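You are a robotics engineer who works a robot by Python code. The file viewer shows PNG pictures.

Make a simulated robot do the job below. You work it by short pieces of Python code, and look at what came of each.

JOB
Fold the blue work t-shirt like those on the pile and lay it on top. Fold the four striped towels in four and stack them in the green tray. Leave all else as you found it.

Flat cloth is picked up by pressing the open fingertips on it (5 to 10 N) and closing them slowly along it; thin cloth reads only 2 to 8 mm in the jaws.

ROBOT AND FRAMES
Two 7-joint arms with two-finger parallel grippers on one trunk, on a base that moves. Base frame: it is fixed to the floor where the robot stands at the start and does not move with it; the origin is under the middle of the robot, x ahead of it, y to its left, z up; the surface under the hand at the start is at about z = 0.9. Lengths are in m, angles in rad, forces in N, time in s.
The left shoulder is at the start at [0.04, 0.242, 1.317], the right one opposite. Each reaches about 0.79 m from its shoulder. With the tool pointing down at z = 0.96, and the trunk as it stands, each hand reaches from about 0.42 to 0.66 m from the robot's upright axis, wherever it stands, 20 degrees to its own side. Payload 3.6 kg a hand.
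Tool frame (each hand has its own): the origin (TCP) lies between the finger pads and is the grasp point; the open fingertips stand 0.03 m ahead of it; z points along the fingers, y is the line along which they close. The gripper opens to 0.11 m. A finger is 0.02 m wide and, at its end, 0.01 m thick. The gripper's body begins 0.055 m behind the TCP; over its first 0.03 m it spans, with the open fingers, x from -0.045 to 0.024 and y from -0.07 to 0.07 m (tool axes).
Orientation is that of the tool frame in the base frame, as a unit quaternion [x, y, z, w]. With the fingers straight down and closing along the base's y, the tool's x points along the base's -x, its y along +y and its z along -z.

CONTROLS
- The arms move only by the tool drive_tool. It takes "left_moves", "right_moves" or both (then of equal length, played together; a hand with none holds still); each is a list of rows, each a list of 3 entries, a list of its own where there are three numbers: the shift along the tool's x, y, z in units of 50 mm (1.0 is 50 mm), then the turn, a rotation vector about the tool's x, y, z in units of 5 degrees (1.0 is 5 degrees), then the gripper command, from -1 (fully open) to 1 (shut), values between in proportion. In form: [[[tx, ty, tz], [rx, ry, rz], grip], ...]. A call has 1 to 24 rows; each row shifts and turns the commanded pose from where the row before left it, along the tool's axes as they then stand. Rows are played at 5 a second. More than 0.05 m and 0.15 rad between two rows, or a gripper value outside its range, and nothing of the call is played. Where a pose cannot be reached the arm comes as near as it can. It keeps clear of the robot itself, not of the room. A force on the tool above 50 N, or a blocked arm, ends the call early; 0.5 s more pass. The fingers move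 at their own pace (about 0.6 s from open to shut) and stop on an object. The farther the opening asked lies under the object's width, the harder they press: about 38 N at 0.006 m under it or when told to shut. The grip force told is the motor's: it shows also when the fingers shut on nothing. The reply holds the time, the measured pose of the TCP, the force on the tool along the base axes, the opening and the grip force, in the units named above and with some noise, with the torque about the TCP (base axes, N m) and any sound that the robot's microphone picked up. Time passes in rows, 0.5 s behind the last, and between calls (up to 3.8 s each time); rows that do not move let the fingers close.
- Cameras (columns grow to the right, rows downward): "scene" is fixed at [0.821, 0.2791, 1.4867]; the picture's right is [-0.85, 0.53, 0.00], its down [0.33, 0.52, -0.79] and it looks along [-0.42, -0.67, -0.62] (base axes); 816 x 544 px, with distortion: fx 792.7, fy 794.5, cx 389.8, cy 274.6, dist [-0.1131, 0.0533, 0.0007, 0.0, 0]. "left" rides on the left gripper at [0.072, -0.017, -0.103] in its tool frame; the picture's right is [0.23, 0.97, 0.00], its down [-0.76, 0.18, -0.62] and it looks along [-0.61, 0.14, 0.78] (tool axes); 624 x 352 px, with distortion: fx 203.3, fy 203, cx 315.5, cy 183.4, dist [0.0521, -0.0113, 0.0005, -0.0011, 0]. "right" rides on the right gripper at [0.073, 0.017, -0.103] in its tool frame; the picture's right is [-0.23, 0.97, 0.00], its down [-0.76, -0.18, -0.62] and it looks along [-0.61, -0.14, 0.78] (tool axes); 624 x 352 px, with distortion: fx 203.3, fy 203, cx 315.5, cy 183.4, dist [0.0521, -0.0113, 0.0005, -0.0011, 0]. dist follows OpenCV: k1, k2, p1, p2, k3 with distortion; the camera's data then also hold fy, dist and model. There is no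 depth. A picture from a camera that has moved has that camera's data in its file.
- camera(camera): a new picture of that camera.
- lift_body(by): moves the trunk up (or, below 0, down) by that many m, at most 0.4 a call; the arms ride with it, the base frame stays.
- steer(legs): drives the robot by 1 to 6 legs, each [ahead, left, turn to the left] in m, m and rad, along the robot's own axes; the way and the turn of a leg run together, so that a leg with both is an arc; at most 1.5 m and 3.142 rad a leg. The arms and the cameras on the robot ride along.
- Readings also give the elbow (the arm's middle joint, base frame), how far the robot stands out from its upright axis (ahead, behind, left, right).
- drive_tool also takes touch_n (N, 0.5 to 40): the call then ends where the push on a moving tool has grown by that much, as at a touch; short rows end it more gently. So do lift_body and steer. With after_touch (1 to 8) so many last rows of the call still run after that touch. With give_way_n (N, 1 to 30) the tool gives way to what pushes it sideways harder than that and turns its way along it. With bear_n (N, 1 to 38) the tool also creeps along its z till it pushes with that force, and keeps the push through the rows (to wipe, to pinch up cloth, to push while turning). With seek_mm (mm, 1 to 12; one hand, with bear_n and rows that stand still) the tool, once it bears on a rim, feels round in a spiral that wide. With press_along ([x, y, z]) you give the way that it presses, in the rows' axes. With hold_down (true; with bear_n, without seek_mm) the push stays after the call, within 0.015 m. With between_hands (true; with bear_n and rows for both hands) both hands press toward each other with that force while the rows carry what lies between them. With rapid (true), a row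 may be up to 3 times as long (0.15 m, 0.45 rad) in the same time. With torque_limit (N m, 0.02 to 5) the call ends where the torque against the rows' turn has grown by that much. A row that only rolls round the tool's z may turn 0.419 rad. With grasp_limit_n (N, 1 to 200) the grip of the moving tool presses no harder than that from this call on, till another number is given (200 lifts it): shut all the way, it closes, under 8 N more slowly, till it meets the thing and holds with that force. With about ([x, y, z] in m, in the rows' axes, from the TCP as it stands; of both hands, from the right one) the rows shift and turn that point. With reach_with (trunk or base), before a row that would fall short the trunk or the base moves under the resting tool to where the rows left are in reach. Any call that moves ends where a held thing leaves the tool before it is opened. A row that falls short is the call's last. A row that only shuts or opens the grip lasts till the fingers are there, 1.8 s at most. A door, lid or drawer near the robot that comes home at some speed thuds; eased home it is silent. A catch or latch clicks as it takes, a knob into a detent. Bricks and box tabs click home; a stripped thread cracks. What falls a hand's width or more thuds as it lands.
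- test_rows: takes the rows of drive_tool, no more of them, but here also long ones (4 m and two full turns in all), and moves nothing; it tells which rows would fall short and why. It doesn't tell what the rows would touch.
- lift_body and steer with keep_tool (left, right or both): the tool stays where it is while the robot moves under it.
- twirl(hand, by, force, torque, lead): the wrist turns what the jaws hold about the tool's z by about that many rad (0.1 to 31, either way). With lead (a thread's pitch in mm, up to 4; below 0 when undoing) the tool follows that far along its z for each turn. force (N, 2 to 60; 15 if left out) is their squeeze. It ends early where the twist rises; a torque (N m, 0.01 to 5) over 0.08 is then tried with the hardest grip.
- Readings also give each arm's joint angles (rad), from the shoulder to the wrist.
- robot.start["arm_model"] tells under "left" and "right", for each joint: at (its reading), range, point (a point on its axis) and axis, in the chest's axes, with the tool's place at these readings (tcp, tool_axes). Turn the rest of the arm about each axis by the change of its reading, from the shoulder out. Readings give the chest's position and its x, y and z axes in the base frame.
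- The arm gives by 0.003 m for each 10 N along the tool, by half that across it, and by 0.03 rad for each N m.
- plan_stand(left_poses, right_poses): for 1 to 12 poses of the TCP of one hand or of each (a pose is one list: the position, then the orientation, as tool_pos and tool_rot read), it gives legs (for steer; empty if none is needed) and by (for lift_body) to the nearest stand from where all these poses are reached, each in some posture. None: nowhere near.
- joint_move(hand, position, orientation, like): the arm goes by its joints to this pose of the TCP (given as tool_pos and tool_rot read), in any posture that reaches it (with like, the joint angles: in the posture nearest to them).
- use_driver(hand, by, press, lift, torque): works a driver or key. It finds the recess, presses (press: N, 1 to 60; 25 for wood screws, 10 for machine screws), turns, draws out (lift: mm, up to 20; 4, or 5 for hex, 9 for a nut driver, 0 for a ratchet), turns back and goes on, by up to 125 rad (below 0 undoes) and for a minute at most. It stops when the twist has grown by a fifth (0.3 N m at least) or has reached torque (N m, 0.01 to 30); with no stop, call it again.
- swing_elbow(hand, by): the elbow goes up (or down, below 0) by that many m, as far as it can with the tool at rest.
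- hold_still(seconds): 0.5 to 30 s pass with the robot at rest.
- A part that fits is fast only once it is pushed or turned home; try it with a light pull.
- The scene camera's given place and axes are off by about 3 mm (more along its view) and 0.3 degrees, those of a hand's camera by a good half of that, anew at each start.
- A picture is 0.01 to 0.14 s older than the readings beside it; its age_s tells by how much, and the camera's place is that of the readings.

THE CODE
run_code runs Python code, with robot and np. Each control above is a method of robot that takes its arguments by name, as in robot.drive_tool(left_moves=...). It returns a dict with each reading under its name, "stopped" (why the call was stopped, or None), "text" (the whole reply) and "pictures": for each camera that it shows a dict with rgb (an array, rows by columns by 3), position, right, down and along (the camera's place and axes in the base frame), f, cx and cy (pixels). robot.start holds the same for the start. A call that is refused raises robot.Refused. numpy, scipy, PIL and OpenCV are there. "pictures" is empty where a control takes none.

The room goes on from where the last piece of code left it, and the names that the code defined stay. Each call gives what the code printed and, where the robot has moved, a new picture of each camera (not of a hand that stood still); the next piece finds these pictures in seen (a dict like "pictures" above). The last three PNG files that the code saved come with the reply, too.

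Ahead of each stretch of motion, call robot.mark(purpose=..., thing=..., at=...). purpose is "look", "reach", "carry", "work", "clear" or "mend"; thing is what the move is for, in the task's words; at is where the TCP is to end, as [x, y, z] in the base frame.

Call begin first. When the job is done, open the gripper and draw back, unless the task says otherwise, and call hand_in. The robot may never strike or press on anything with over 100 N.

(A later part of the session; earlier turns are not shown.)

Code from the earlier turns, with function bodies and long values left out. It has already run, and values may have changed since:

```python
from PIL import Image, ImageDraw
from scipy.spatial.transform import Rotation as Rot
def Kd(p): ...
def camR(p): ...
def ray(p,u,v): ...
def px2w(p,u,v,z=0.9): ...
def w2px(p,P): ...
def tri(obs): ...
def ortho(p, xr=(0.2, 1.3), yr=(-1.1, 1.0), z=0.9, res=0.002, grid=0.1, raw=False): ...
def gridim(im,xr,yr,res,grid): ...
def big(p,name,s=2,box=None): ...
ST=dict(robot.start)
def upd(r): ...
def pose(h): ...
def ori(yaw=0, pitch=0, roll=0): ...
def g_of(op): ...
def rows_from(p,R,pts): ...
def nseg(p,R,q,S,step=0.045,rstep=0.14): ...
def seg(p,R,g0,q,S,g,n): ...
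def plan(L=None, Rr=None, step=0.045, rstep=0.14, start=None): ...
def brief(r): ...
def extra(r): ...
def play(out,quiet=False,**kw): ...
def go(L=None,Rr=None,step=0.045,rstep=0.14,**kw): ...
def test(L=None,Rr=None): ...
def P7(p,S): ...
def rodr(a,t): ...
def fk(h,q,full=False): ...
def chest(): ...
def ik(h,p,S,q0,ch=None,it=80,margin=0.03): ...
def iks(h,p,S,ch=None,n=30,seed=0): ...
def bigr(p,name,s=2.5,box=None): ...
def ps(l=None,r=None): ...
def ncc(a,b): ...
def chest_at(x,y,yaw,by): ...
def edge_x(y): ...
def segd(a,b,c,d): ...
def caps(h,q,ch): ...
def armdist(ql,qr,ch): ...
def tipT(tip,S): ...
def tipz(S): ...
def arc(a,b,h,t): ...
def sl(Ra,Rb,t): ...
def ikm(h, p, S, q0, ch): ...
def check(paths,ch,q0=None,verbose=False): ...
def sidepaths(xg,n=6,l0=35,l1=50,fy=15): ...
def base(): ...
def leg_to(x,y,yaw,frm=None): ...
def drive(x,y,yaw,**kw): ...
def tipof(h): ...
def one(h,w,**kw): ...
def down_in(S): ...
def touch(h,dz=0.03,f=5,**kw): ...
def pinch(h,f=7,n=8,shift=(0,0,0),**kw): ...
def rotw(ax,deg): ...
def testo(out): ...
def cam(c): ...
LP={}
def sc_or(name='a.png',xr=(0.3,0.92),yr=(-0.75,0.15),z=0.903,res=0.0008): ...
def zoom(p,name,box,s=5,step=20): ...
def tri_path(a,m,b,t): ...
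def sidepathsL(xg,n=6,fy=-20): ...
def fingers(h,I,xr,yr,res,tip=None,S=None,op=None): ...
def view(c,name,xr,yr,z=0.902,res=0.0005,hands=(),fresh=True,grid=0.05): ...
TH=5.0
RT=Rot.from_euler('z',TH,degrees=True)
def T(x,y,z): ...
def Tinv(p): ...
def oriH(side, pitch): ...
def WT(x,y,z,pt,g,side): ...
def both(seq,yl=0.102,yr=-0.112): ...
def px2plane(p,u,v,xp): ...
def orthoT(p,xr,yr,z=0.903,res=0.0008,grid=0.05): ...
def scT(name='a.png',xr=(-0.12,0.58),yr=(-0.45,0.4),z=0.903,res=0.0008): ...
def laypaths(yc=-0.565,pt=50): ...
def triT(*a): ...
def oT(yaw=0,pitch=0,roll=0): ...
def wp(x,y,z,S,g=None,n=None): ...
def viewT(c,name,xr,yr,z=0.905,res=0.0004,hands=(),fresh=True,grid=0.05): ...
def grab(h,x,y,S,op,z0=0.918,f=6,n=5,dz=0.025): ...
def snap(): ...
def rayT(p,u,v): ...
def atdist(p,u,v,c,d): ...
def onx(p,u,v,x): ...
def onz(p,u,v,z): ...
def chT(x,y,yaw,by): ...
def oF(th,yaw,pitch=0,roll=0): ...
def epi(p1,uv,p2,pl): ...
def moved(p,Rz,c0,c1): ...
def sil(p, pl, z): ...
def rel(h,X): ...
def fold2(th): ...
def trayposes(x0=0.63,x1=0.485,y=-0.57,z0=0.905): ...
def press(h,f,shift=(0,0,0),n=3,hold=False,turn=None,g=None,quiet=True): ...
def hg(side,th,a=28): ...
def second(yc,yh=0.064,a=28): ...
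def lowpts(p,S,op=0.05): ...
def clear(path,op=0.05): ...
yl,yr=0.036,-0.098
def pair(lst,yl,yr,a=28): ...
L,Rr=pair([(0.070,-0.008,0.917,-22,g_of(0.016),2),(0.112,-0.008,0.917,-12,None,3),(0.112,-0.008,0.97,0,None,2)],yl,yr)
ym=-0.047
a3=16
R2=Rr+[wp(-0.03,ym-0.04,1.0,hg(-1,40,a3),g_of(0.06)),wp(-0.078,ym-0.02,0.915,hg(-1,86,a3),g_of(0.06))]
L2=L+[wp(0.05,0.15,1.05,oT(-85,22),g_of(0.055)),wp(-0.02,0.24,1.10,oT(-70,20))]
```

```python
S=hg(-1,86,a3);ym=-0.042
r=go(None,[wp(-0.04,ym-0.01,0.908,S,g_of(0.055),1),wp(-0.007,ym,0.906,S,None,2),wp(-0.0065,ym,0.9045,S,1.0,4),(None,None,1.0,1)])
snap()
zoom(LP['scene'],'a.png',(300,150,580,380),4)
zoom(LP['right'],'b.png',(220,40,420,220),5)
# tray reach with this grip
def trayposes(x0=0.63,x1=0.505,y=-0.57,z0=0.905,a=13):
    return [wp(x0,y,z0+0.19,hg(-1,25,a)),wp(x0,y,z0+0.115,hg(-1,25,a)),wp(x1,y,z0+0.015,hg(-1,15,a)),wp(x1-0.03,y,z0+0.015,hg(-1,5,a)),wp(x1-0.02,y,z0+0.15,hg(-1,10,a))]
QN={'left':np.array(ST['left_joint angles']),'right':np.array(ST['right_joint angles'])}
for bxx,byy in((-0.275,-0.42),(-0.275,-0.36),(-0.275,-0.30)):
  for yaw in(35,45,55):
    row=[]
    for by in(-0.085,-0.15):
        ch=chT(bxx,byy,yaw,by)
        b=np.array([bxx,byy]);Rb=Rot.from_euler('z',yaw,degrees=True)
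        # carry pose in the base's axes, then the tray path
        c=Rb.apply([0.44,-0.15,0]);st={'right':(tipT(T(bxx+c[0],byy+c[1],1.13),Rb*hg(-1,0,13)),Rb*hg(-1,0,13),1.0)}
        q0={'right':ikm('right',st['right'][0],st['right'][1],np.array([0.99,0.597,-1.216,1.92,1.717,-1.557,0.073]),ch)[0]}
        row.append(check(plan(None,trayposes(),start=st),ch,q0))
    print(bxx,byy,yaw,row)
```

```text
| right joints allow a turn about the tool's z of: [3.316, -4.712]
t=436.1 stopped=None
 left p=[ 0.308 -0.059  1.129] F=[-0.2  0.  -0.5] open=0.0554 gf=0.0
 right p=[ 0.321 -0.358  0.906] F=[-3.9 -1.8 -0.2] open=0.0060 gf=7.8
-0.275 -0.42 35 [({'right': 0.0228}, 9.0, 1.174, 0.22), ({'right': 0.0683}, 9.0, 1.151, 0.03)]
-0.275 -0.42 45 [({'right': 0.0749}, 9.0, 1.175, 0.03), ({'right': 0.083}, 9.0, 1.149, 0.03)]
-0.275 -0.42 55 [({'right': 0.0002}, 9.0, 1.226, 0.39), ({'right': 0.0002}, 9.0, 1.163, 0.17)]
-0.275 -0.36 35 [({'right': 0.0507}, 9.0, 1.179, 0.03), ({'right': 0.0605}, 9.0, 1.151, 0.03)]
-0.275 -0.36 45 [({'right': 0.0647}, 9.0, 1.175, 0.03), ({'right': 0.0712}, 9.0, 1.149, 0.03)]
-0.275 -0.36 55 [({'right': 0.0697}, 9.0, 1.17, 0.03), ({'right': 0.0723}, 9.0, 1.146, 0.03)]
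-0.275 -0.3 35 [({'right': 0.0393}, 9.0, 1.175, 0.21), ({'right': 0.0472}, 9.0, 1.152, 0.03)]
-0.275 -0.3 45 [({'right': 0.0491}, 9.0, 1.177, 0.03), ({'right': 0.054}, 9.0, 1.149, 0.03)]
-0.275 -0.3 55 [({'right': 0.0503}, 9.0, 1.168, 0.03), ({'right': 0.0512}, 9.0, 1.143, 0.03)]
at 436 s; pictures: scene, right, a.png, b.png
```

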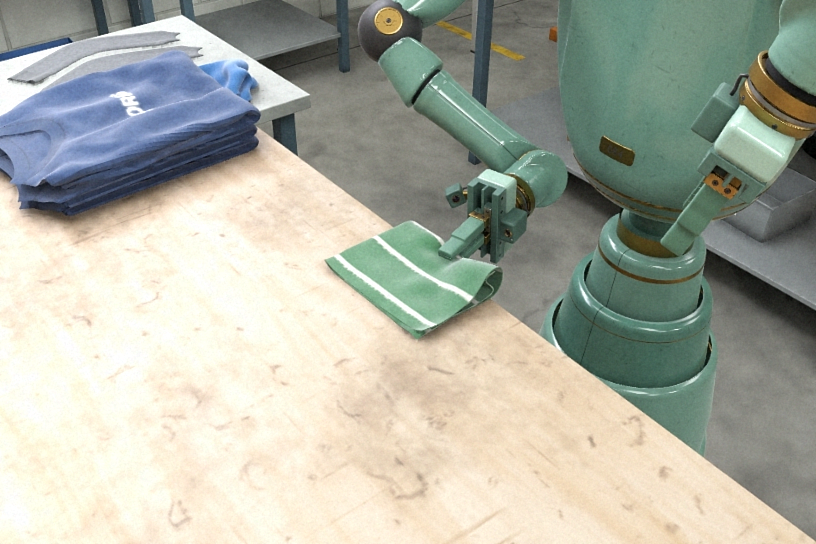

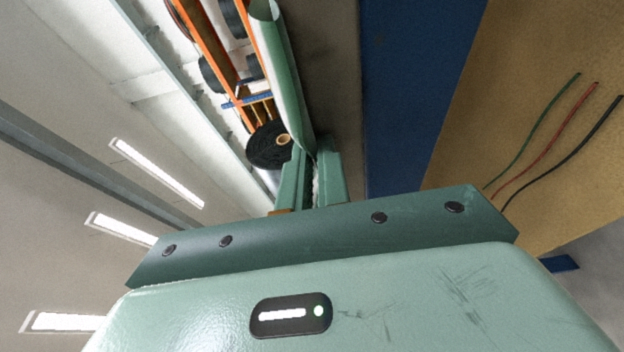

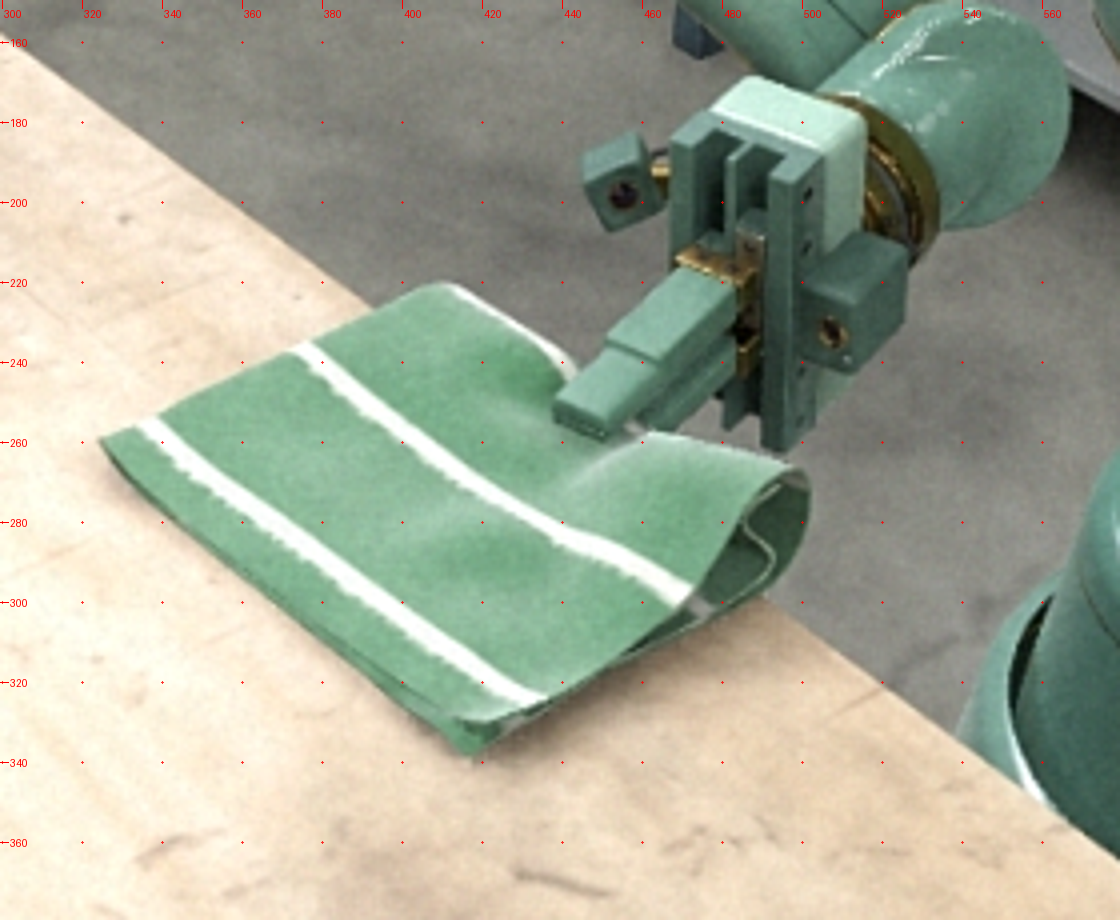

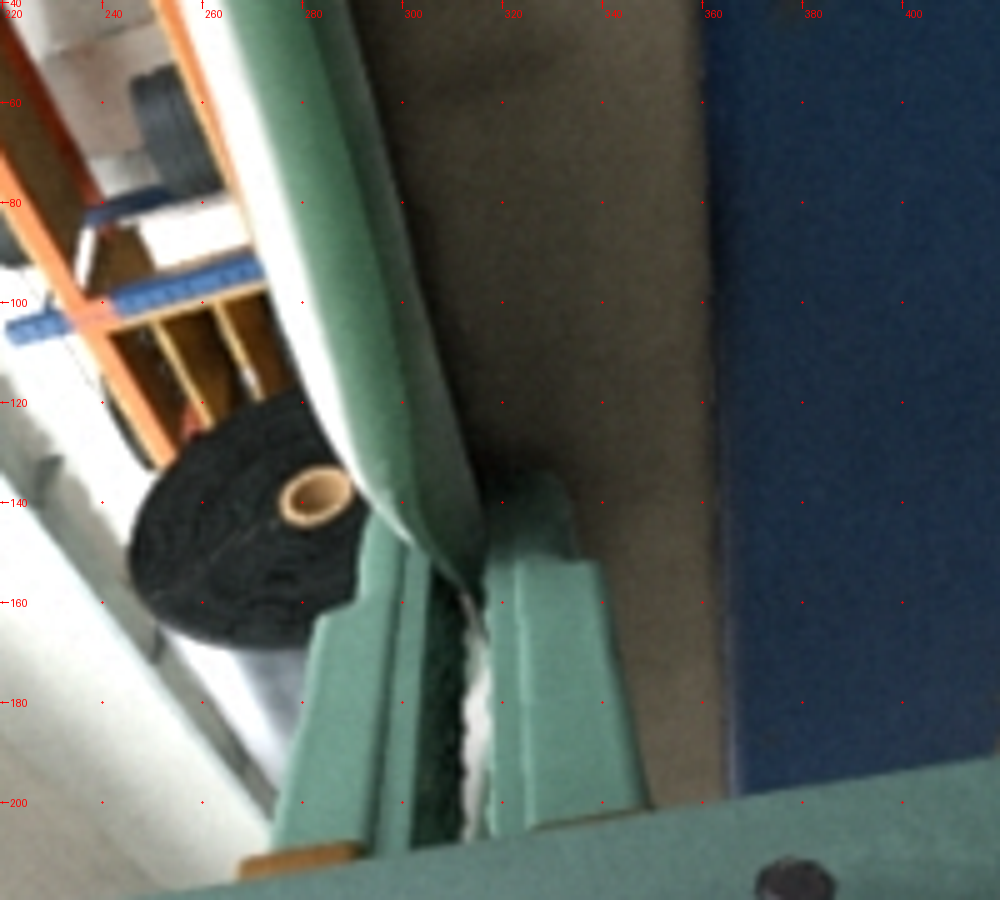

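```python
robot.mark(purpose='carry',thing='green towel',at=[float(v) for v in T(0.51,-0.57,0.95)])
r=go(None,[wp(-0.012,ym,0.922,hg(-1,78,15),None,2),wp(-0.012,ym,0.99,hg(-1,42,14)),wp(-0.02,ym-0.04,1.11,hg(-1,0,13))])
snap()
zoom(LP['scene'],'a.png',(330,30,580,300),4)
print(ST['stands out'])
Image.fromarray(LP['right']['rgb']).resize((1248,704),Image.BICUBIC).save('b.png')
```

```text
| right joints allow a turn about the tool's z of: [3.316, -4.014]
t=439.2 stopped=None
 left p=[ 0.308 -0.058  1.128] F=[-0.2  0.1 -0.5] open=0.0554 gf=0.0
 right p=[ 0.343 -0.395  1.139] F=[-0.3  0.1  0. ] open=0.0041 gf=38.0
[0.5, 0.3, 0.59, 0.42]
at 441 s; pictures: scene, right, a.png, b.png
```

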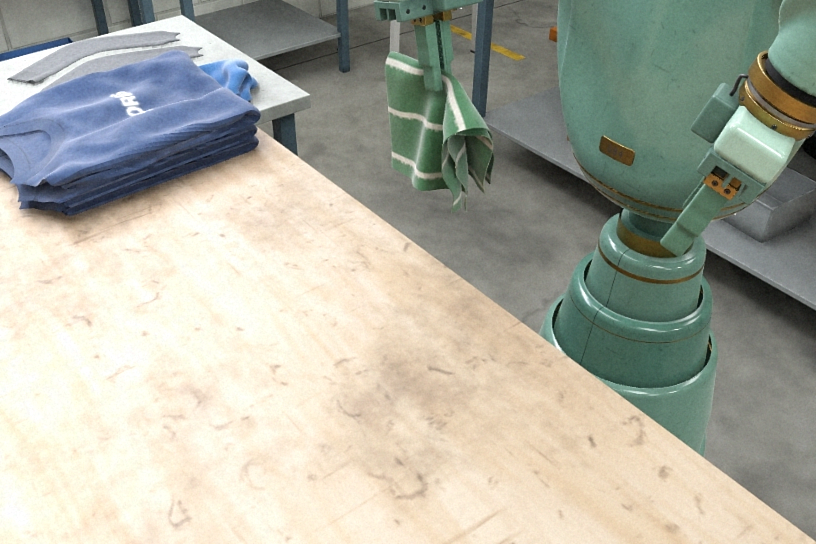

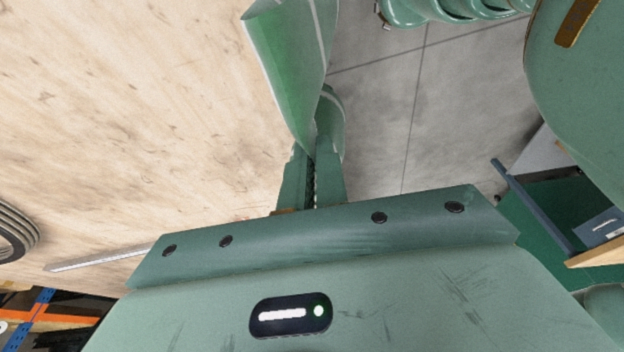

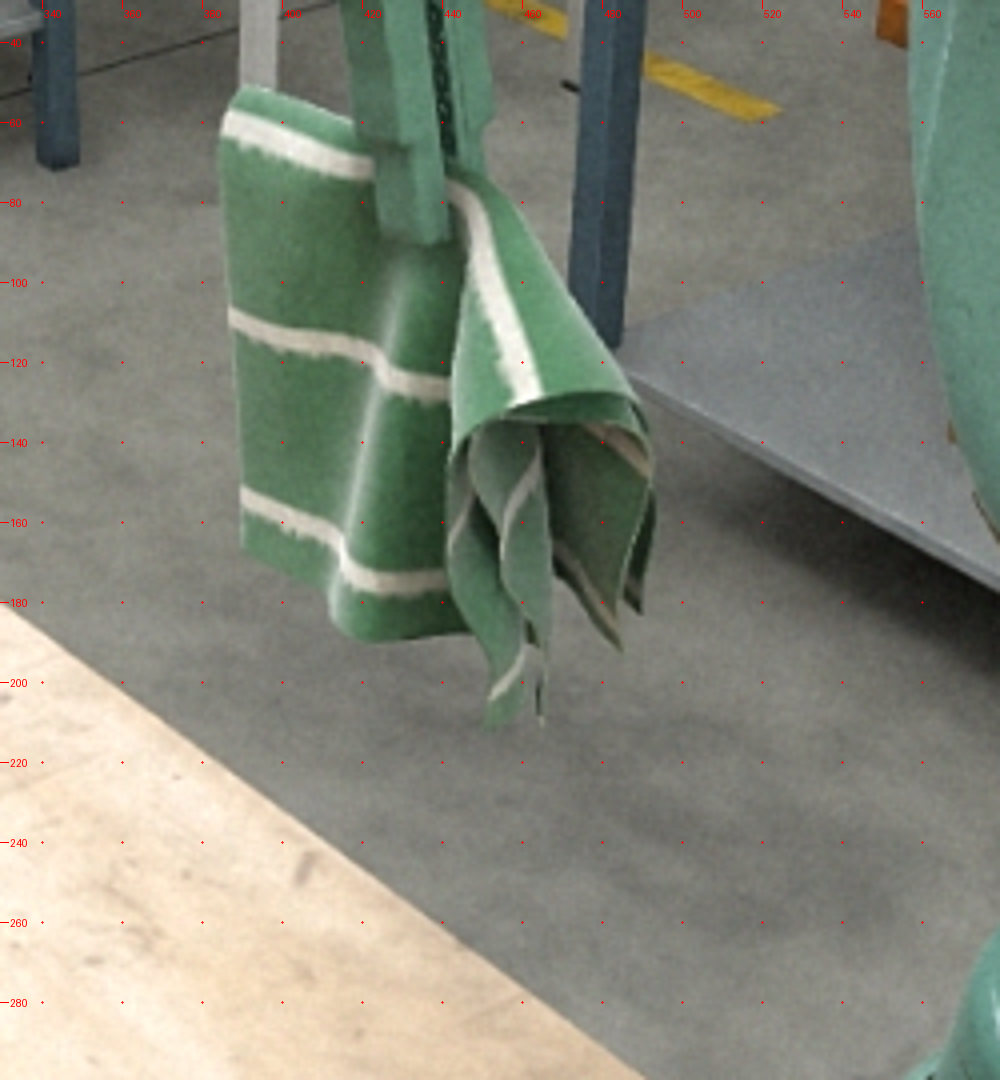

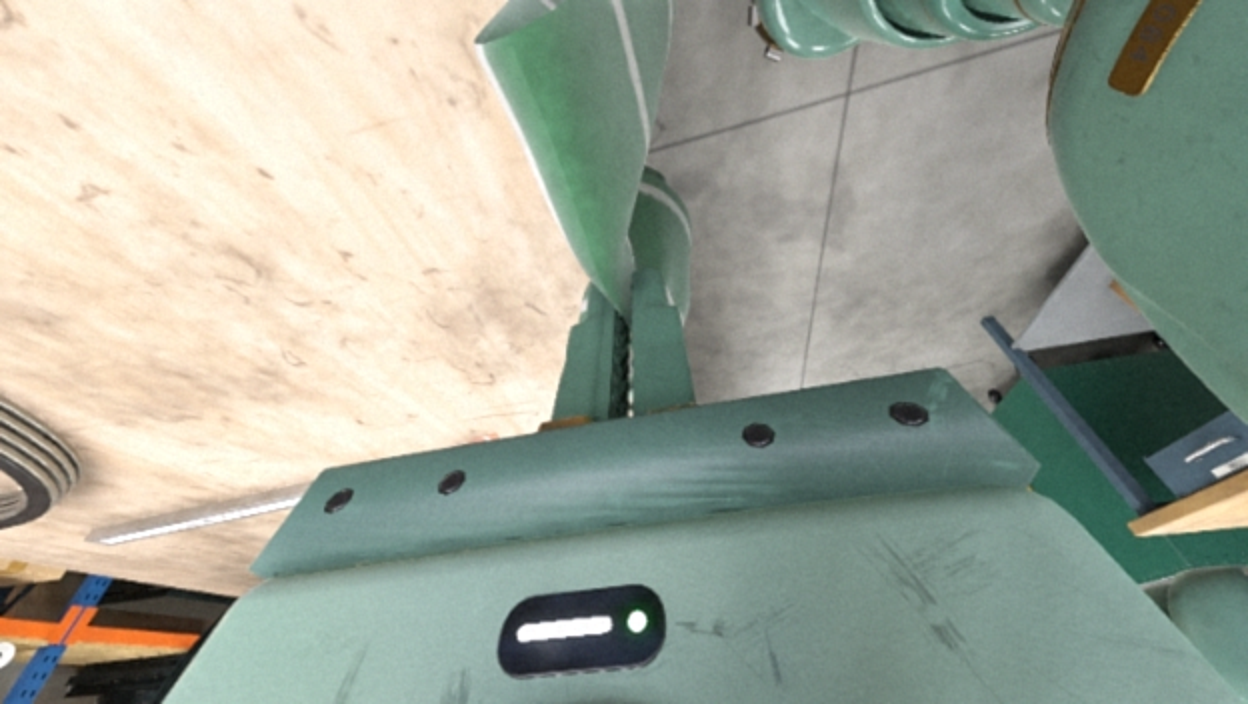

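```python
Rc=LP['right'];bT=Tinv(np.r_[base()[:2],0.9]);print(bT)
for uv in[(376,5),(380,20),(387,28),(395,26),(410,28),(425,22)]:
    print(uv,[(onz(Rc,*uv,z)-bT)[:2].round(3) for z in(0.05,0.15,0.25)])
Sc=LP['scene']
print('side table corner',onz(Sc,309,94,0.8).round(3),onz(Sc,185,15,0.8).round(3))
print('leg ray',[onz(Sc,286,150,z).round(3) for z in(0.6,0.65,0.7)],[onz(Sc,281,120,z).round(3) for z in(0.7,0.75)])
print(robot.start['stands out'])
Image.fromarray(LP['left']['rgb']).resize((1248,704),Image.BICUBIC).save('b.png')
```

```text
[-0.466 -0.043  0.9  ]
(376, 5) [array([0.17 , 0.154]), array([0.192, 0.129]), array([0.215, 0.104])]
(380, 20) [array([0.152, 0.211]), array([0.175, 0.182]), array([0.199, 0.152])]
(387, 28) [array([0.118, 0.25 ]), array([0.145, 0.217]), array([0.171, 0.184])]
(395, 26) [array([0.082, 0.252]), array([0.111, 0.218]), array([0.141, 0.185])]
(410, 28) [array([0.012, 0.277]), array([0.047, 0.242]), array([0.083, 0.206])]
(425, 22) [array([-0.053,  0.271]), array([-0.012,  0.236]), array([0.029, 0.201])]
side table corner [-0.238 -0.726  0.8  ] [-0.239 -1.309  0.8  ]
leg ray [array([-0.256, -0.876,  0.6  ]), array([-0.213, -0.796,  0.65 ]), array([-0.169, -0.716,  0.7  ])] [array([-0.229, -0.837,  0.7  ]), array([-0.182, -0.749,  0.75 ])]
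[0.49, 0.28, 0.32, 0.44]
at 441 s; pictures: b.png
```

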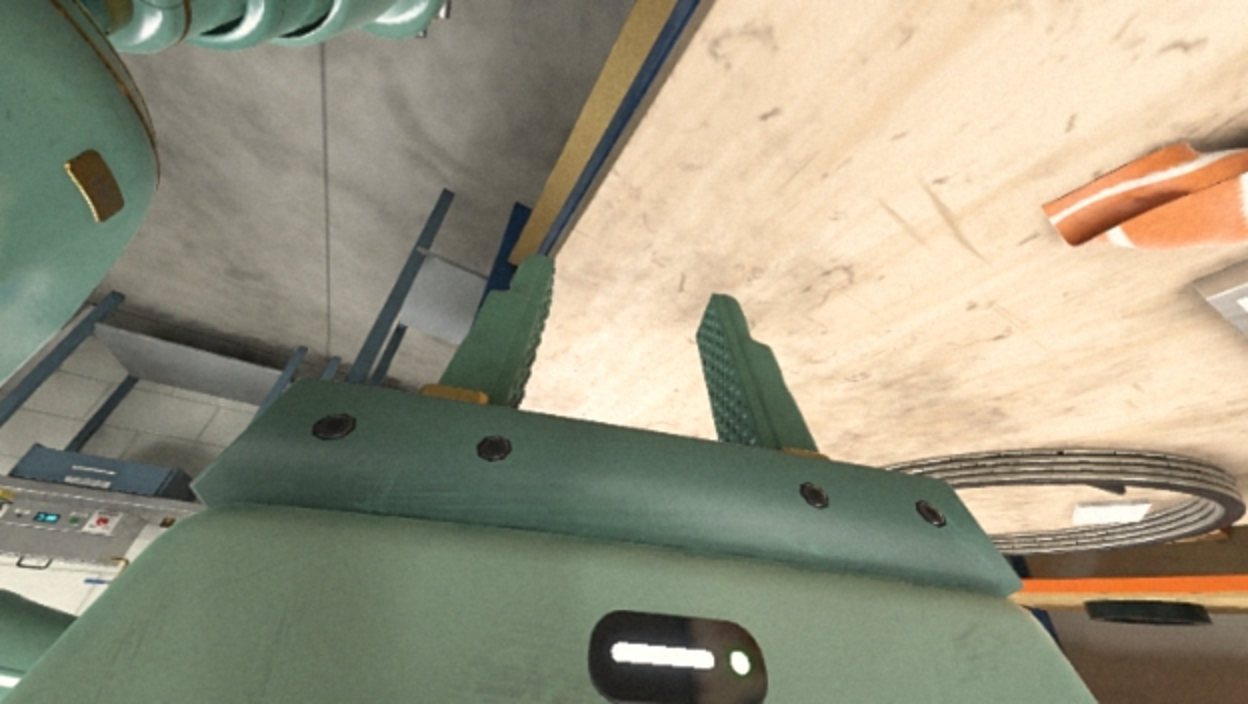

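```python
b=T(-0.278,-0.415,0.9);r=drive(b[0],b[1],TH+55)
print(Tinv(np.r_[base()[:2],0.9]),Tinv(tipof('right')))
W=[wp(0.25,-0.30,1.15,RT*Rot.from_euler('z',30,degrees=True)*RT.inv()*hg(-1,12,13)),wp(0.60,-0.57,1.125,hg(-1,25,13))]
QN={'left':np.array(ST['left_joint angles']),'right':np.array(ST['right_joint angles'])}
print(check(plan(None,W+trayposes()[1:]),chest(),QN));t=test(None,W+trayposes()[1:])
```

```text
t=444.2 stopped=None
 left p=[ 0.079 -0.211  1.129] F=[ 0.  -0.4 -0.3] open=0.0554 gf=0.1
 right p=[ 0.372 -0.378  1.14 ] F=[-0.2 -0.3 -0.1] open=0.0041 gf=37.7
 base [ 0.109 -0.747] 59.9
[-0.282 -0.419  0.9  ] [ 0.007 -0.07   1.11 ]
({'right': 0.0002}, 9.0, 1.218, 0.36)
every row is in reach
at 445 s; pictures: scene, right, left
```

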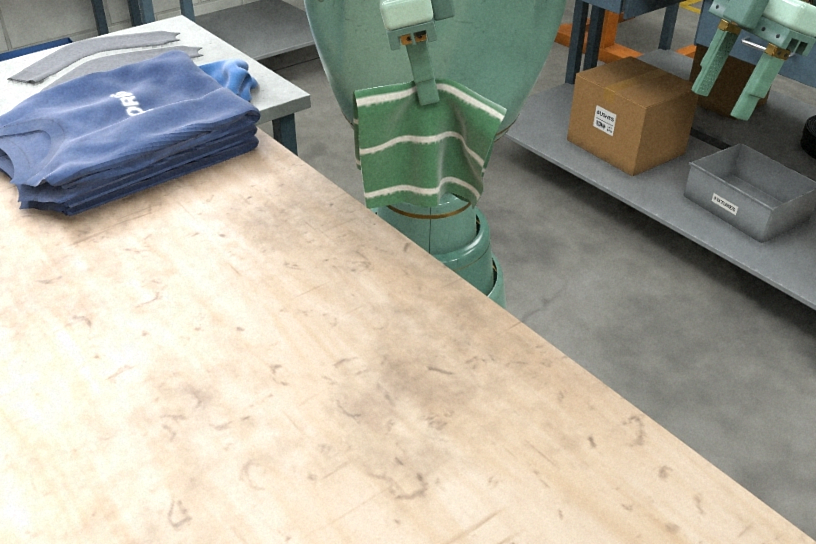

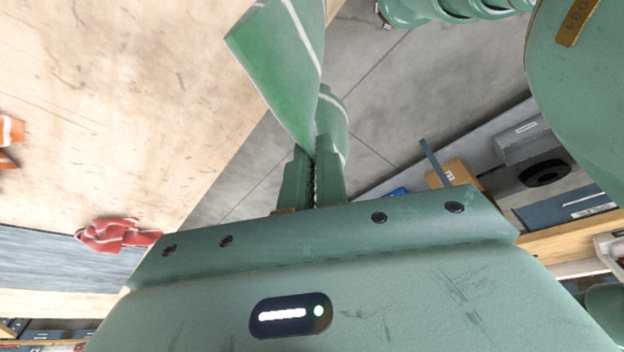

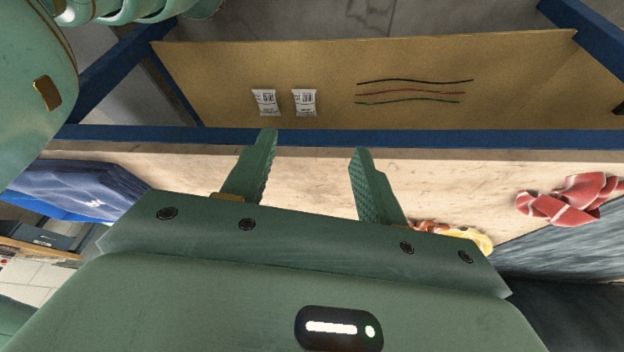

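```python
W=[wp(0.25,-0.30,1.15,RT*Rot.from_euler('z',30,degrees=True)*RT.inv()*hg(-1,12,15)),wp(0.60,-0.57,1.115,hg(-1,25,16))]
r=go(None,W)
snap()
Image.fromarray(LP['right']['rgb']).resize((1248,704),Image.BICUBIC).save('b.png')
viewT('right','a.png',(0.3,0.8),(-0.8,-0.3),0.955,0.0005,('right',),fresh=False)
```

```text
| right joints allow a turn about the tool's z of: [3.84, -1.92]
t=449.3 stopped=None
 left p=[ 0.078 -0.211  1.129] F=[-0.1 -0.1 -0.6] open=0.0554 gf=0.1
 right p=[ 0.988 -0.83   1.14 ] F=[-0.3 -0.2 -0.3] open=0.0039 gf=38.5
at 452 s; pictures: scene, right, b.png, a.png
```

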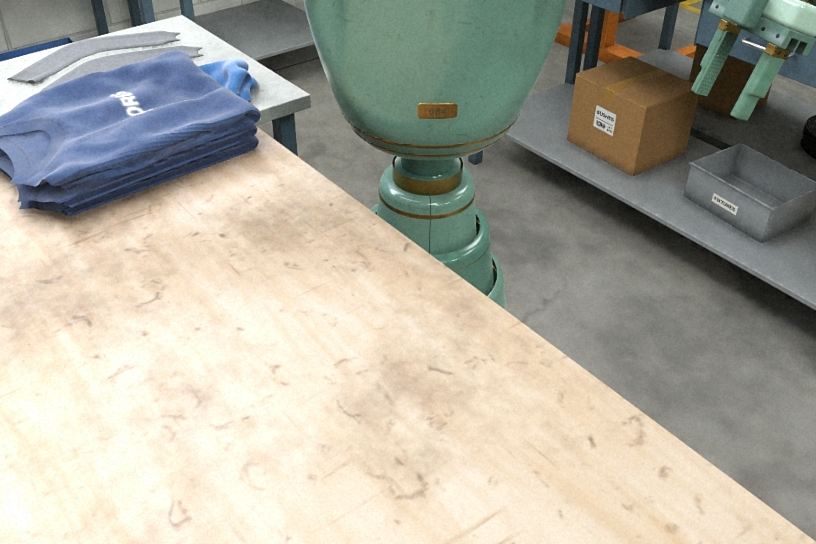

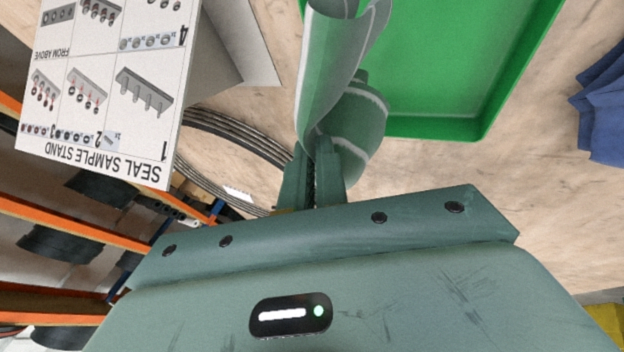

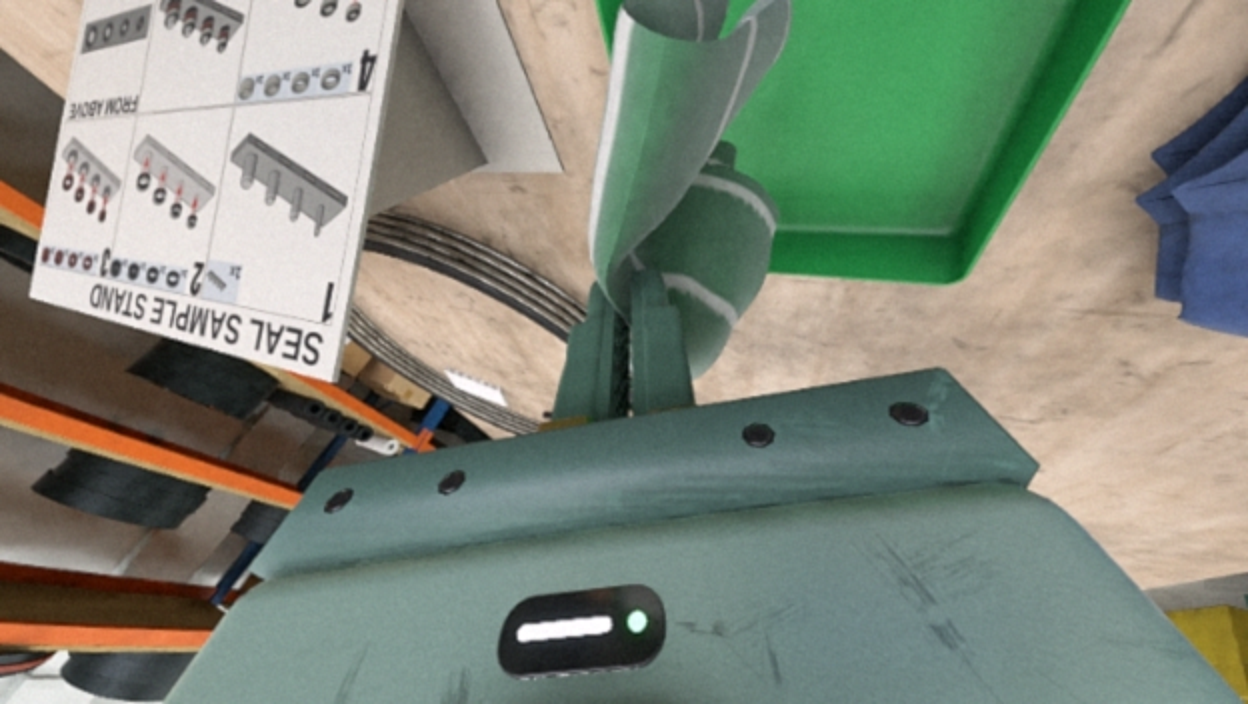

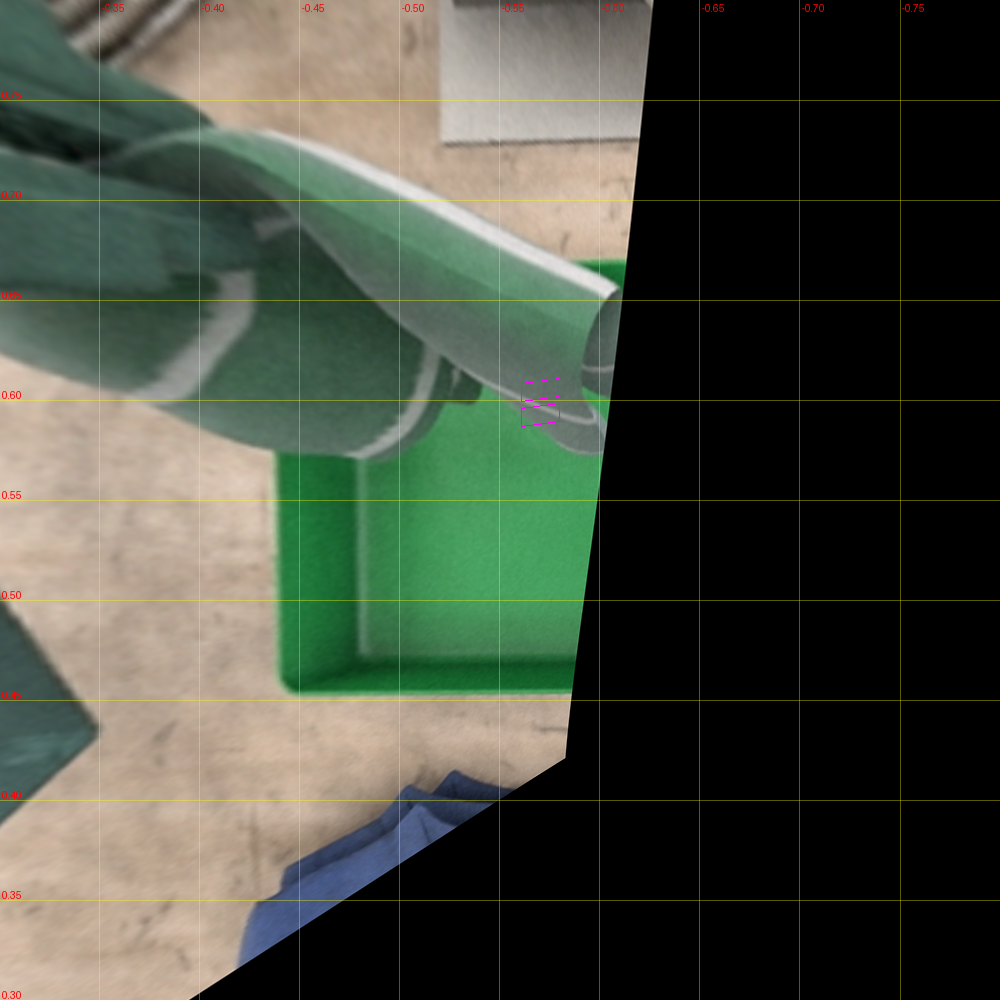

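```python
def lay(th0,z0=0.903,x0=0.615,x1=0.515,y=-0.57,a=16,th1=18):
    return [wp(x0,y,z0+0.15,hg(-1,th0,a),None,3),wp(x0-0.02,y,z0+0.11,hg(-1,th0,a),None,3),wp(x0-0.06,y,z0+0.06,hg(-1,th0,a),None,3),wp(x1,y,z0+0.018,hg(-1,th1,a-2),None,3)]
for th0 in(0,6,12,18):
    print(th0,end=' ');test(None,lay(th0))
print([Tinv(q).round(3) for q in [px2w(LP['right'],167,190,z) for z in(1.05,1.1,1.15)]])
```

```text
0 right hand would fall short: row 1, 2, 3 (row 1: the arm is stretched; short by 0.048 m and 0.332 rad; another posture of the arm reaches the last pose; with reach_with the robot looks for a place from which the rows are in reach)
6 right hand would fall short: row 1, 2, 3 (row 1: the arm is stretched; short by 0.042 m and 0.209 rad; another posture of the arm reaches the last pose; with reach_with the robot looks for a place from which the rows are in reach)
12 right hand would fall short: row 1, 2 (row 1: the arm is stretched; short by 0.031 m and 0.122 rad; another posture of the arm reaches the last pose; with reach_with the robot looks for a place from which the rows are in reach)
18 right hand would fall short: row 1 (row 1: the arm is stretched; short by 0.014 m and 0.035 rad; another posture of the arm reaches the last pose; with reach_with the robot looks for a place from which the rows are in reach)
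[array([ 1.346, -0.148,  1.05 ]), array([ 1.084, -0.319,  1.1  ]), array([ 0.823, -0.49 ,  1.15 ])]
at 452 s; pictures: scene
```

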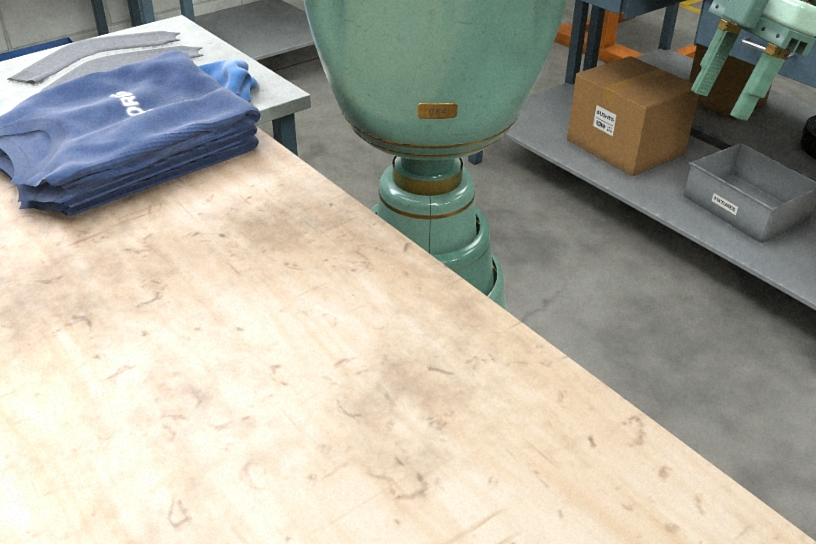

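```python
RZm=Rot.from_euler('z',-90,degrees=True)
def ht(th,a=19): return RZm*hg(-1,th,a)
def lay(z0=0.903,x=0.562,y0=-0.668,y1=-0.508,a=19):
    return [wp(x,y0,z0+0.20,ht(-5,a)),wp(x,y0,z0+0.145,ht(-5,a),None,2),wp(x,y0+0.035,z0+0.105,ht(0,a),None,3),wp(x,y0+0.095,z0+0.06,ht(12,a-2),None,3),wp(x,y1,z0+0.02,ht(25,a-4),None,4)]
W=lay();test(None,W)
QN={'left':np.array(ST['left_joint angles']),'right':np.array(ST['right_joint angles'])}
out=plan(None,W);print(check(out,chest(),QN))
def trayclear(path,op=0.005):
    m=9
    for p,S,*_ in path:
        P=lowpts(p,S,op)[4:]
        m=min(m,P[:,2].min()-0.955)
    return round(float(m),4)
print(trayclear(out['right']),lowpts(*W[-1][:2]).round(3))
```

```text
every row is in reach
({'right': 0.0002}, 9.0, 1.205, 0.67)
0.0072 [[ 0.572 -0.539  0.94 ]
 [ 0.572 -0.475  0.911]
 [ 0.552 -0.541  0.935]
 [ 0.552 -0.477  0.906]
 [ 0.583 -0.532  1.038]
 [ 0.576 -0.52   1.064]
 [ 0.583 -0.405  0.978]
 [ 0.576 -0.393  1.005]
 [ 0.517 -0.539  1.021]
 [ 0.509 -0.527  1.048]
 [ 0.517 -0.412  0.962]
 [ 0.509 -0.4    0.988]
 [ 0.446 -0.496  1.032]
 [ 0.446 -0.433  1.002]]
at 452 s; pictures: scene
```

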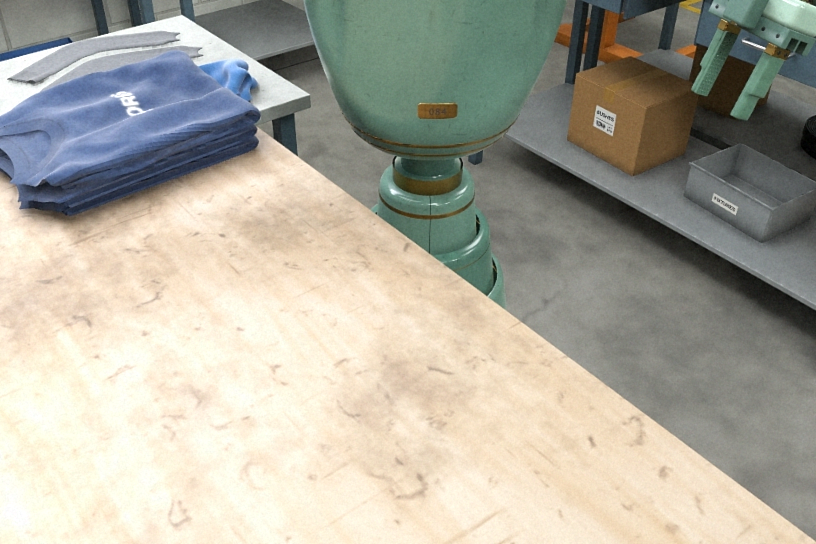

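```python
r=go(None,W[:1],rstep=0.148)
snap()
Image.fromarray(LP['right']['rgb']).resize((1248,704),Image.BICUBIC).save('b.png')
viewT('right','a.png',(0.38,0.75),(-0.8,-0.4),0.965,0.0004,('right',),fresh=False)
print(Tinv(LP['right']['position']))
```

```text
| right joints allow a turn about the tool's z of: [2.269, -3.665]
t=455.2 stopped=None
 left p=[ 0.078 -0.211  1.129] F=[-0.1 -0.1 -0.5] open=0.0554 gf=0.0
 right p=[ 0.962 -0.925  1.131] F=[-0.1 -0.4 -0.1] open=0.0039 gf=37.7
[ 0.45  -0.66   1.207]
at 457 s; pictures: scene, right, b.png, a.png
```

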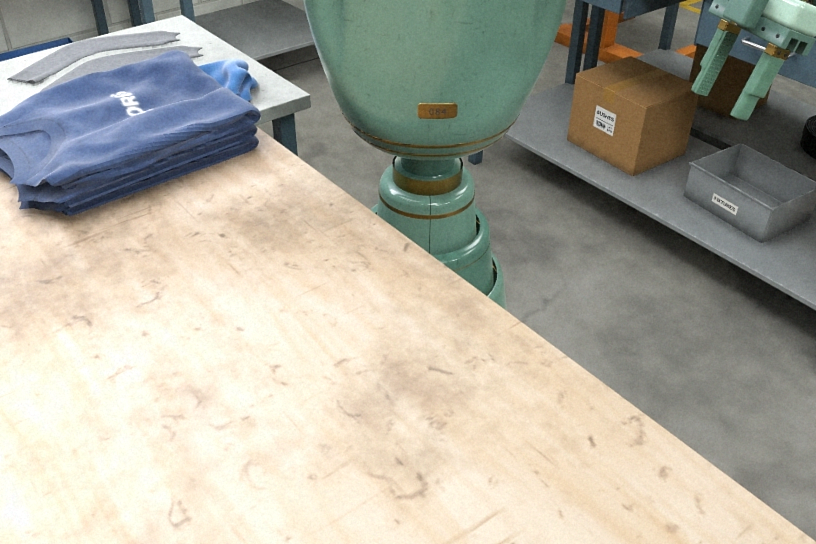

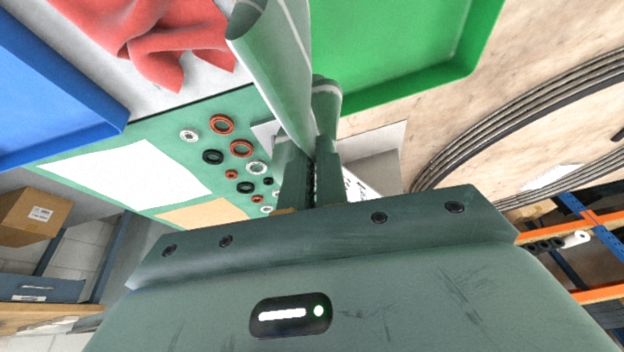

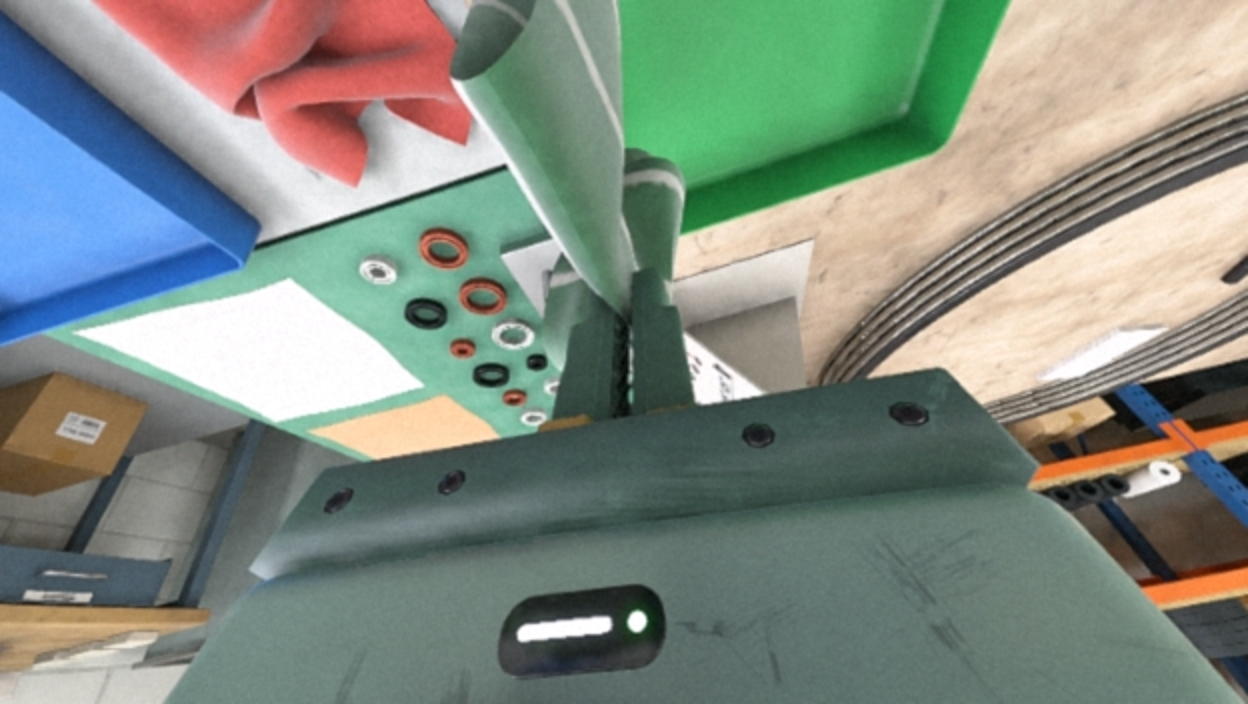

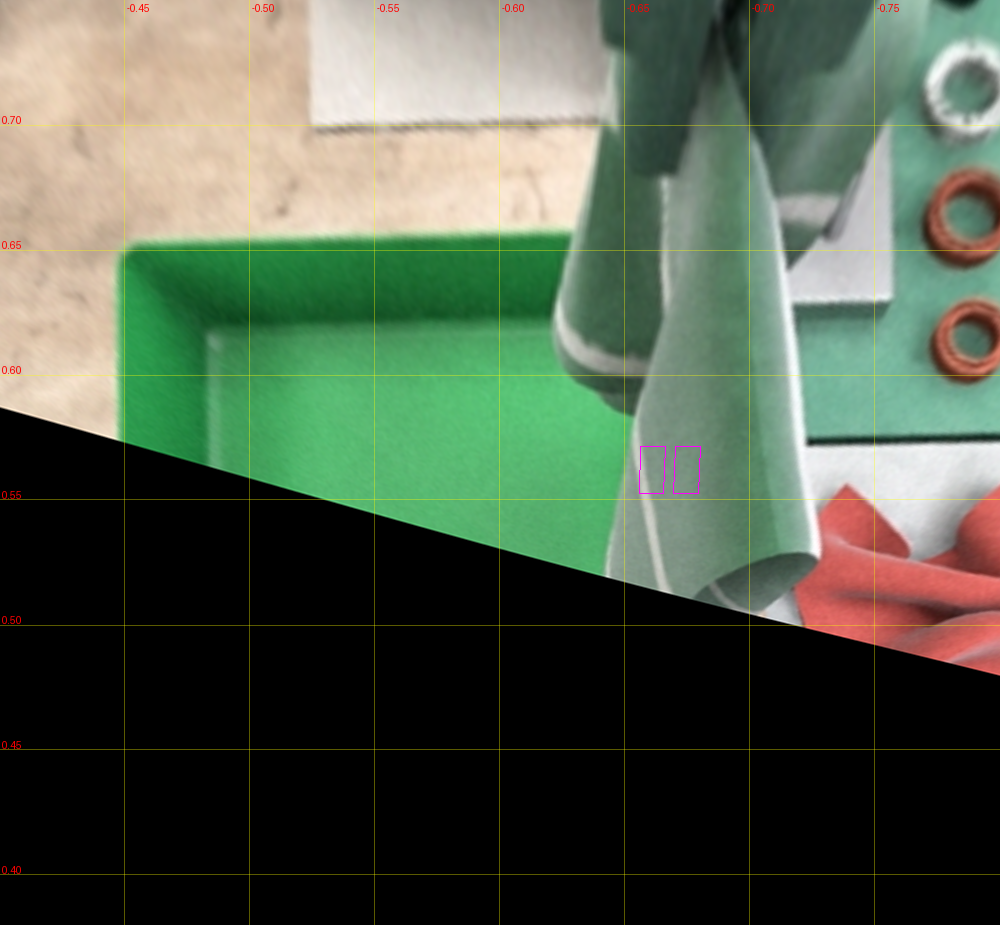

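```python
r=go(None,W[1:])
snap()
Image.fromarray(LP['right']['rgb']).resize((1248,704),Image.BICUBIC).save('b.png')
viewT('right','a.png',(0.42,0.72),(-0.75,-0.4),0.912,0.00035,('right',),fresh=False)
```

```text
| right joints allow a turn about the tool's z of: [1.745, -4.014]
t=459.5 stopped=None
 left p=[ 0.078 -0.211  1.129] F=[ 0.   0.  -0.5] open=0.0554 gf=0.0
 right p=[ 0.948 -0.75   0.949] F=[-0.1 -0.7  0.6] open=0.0039 gf=37.8
at 460 s; pictures: scene, right, b.png, a.png
```

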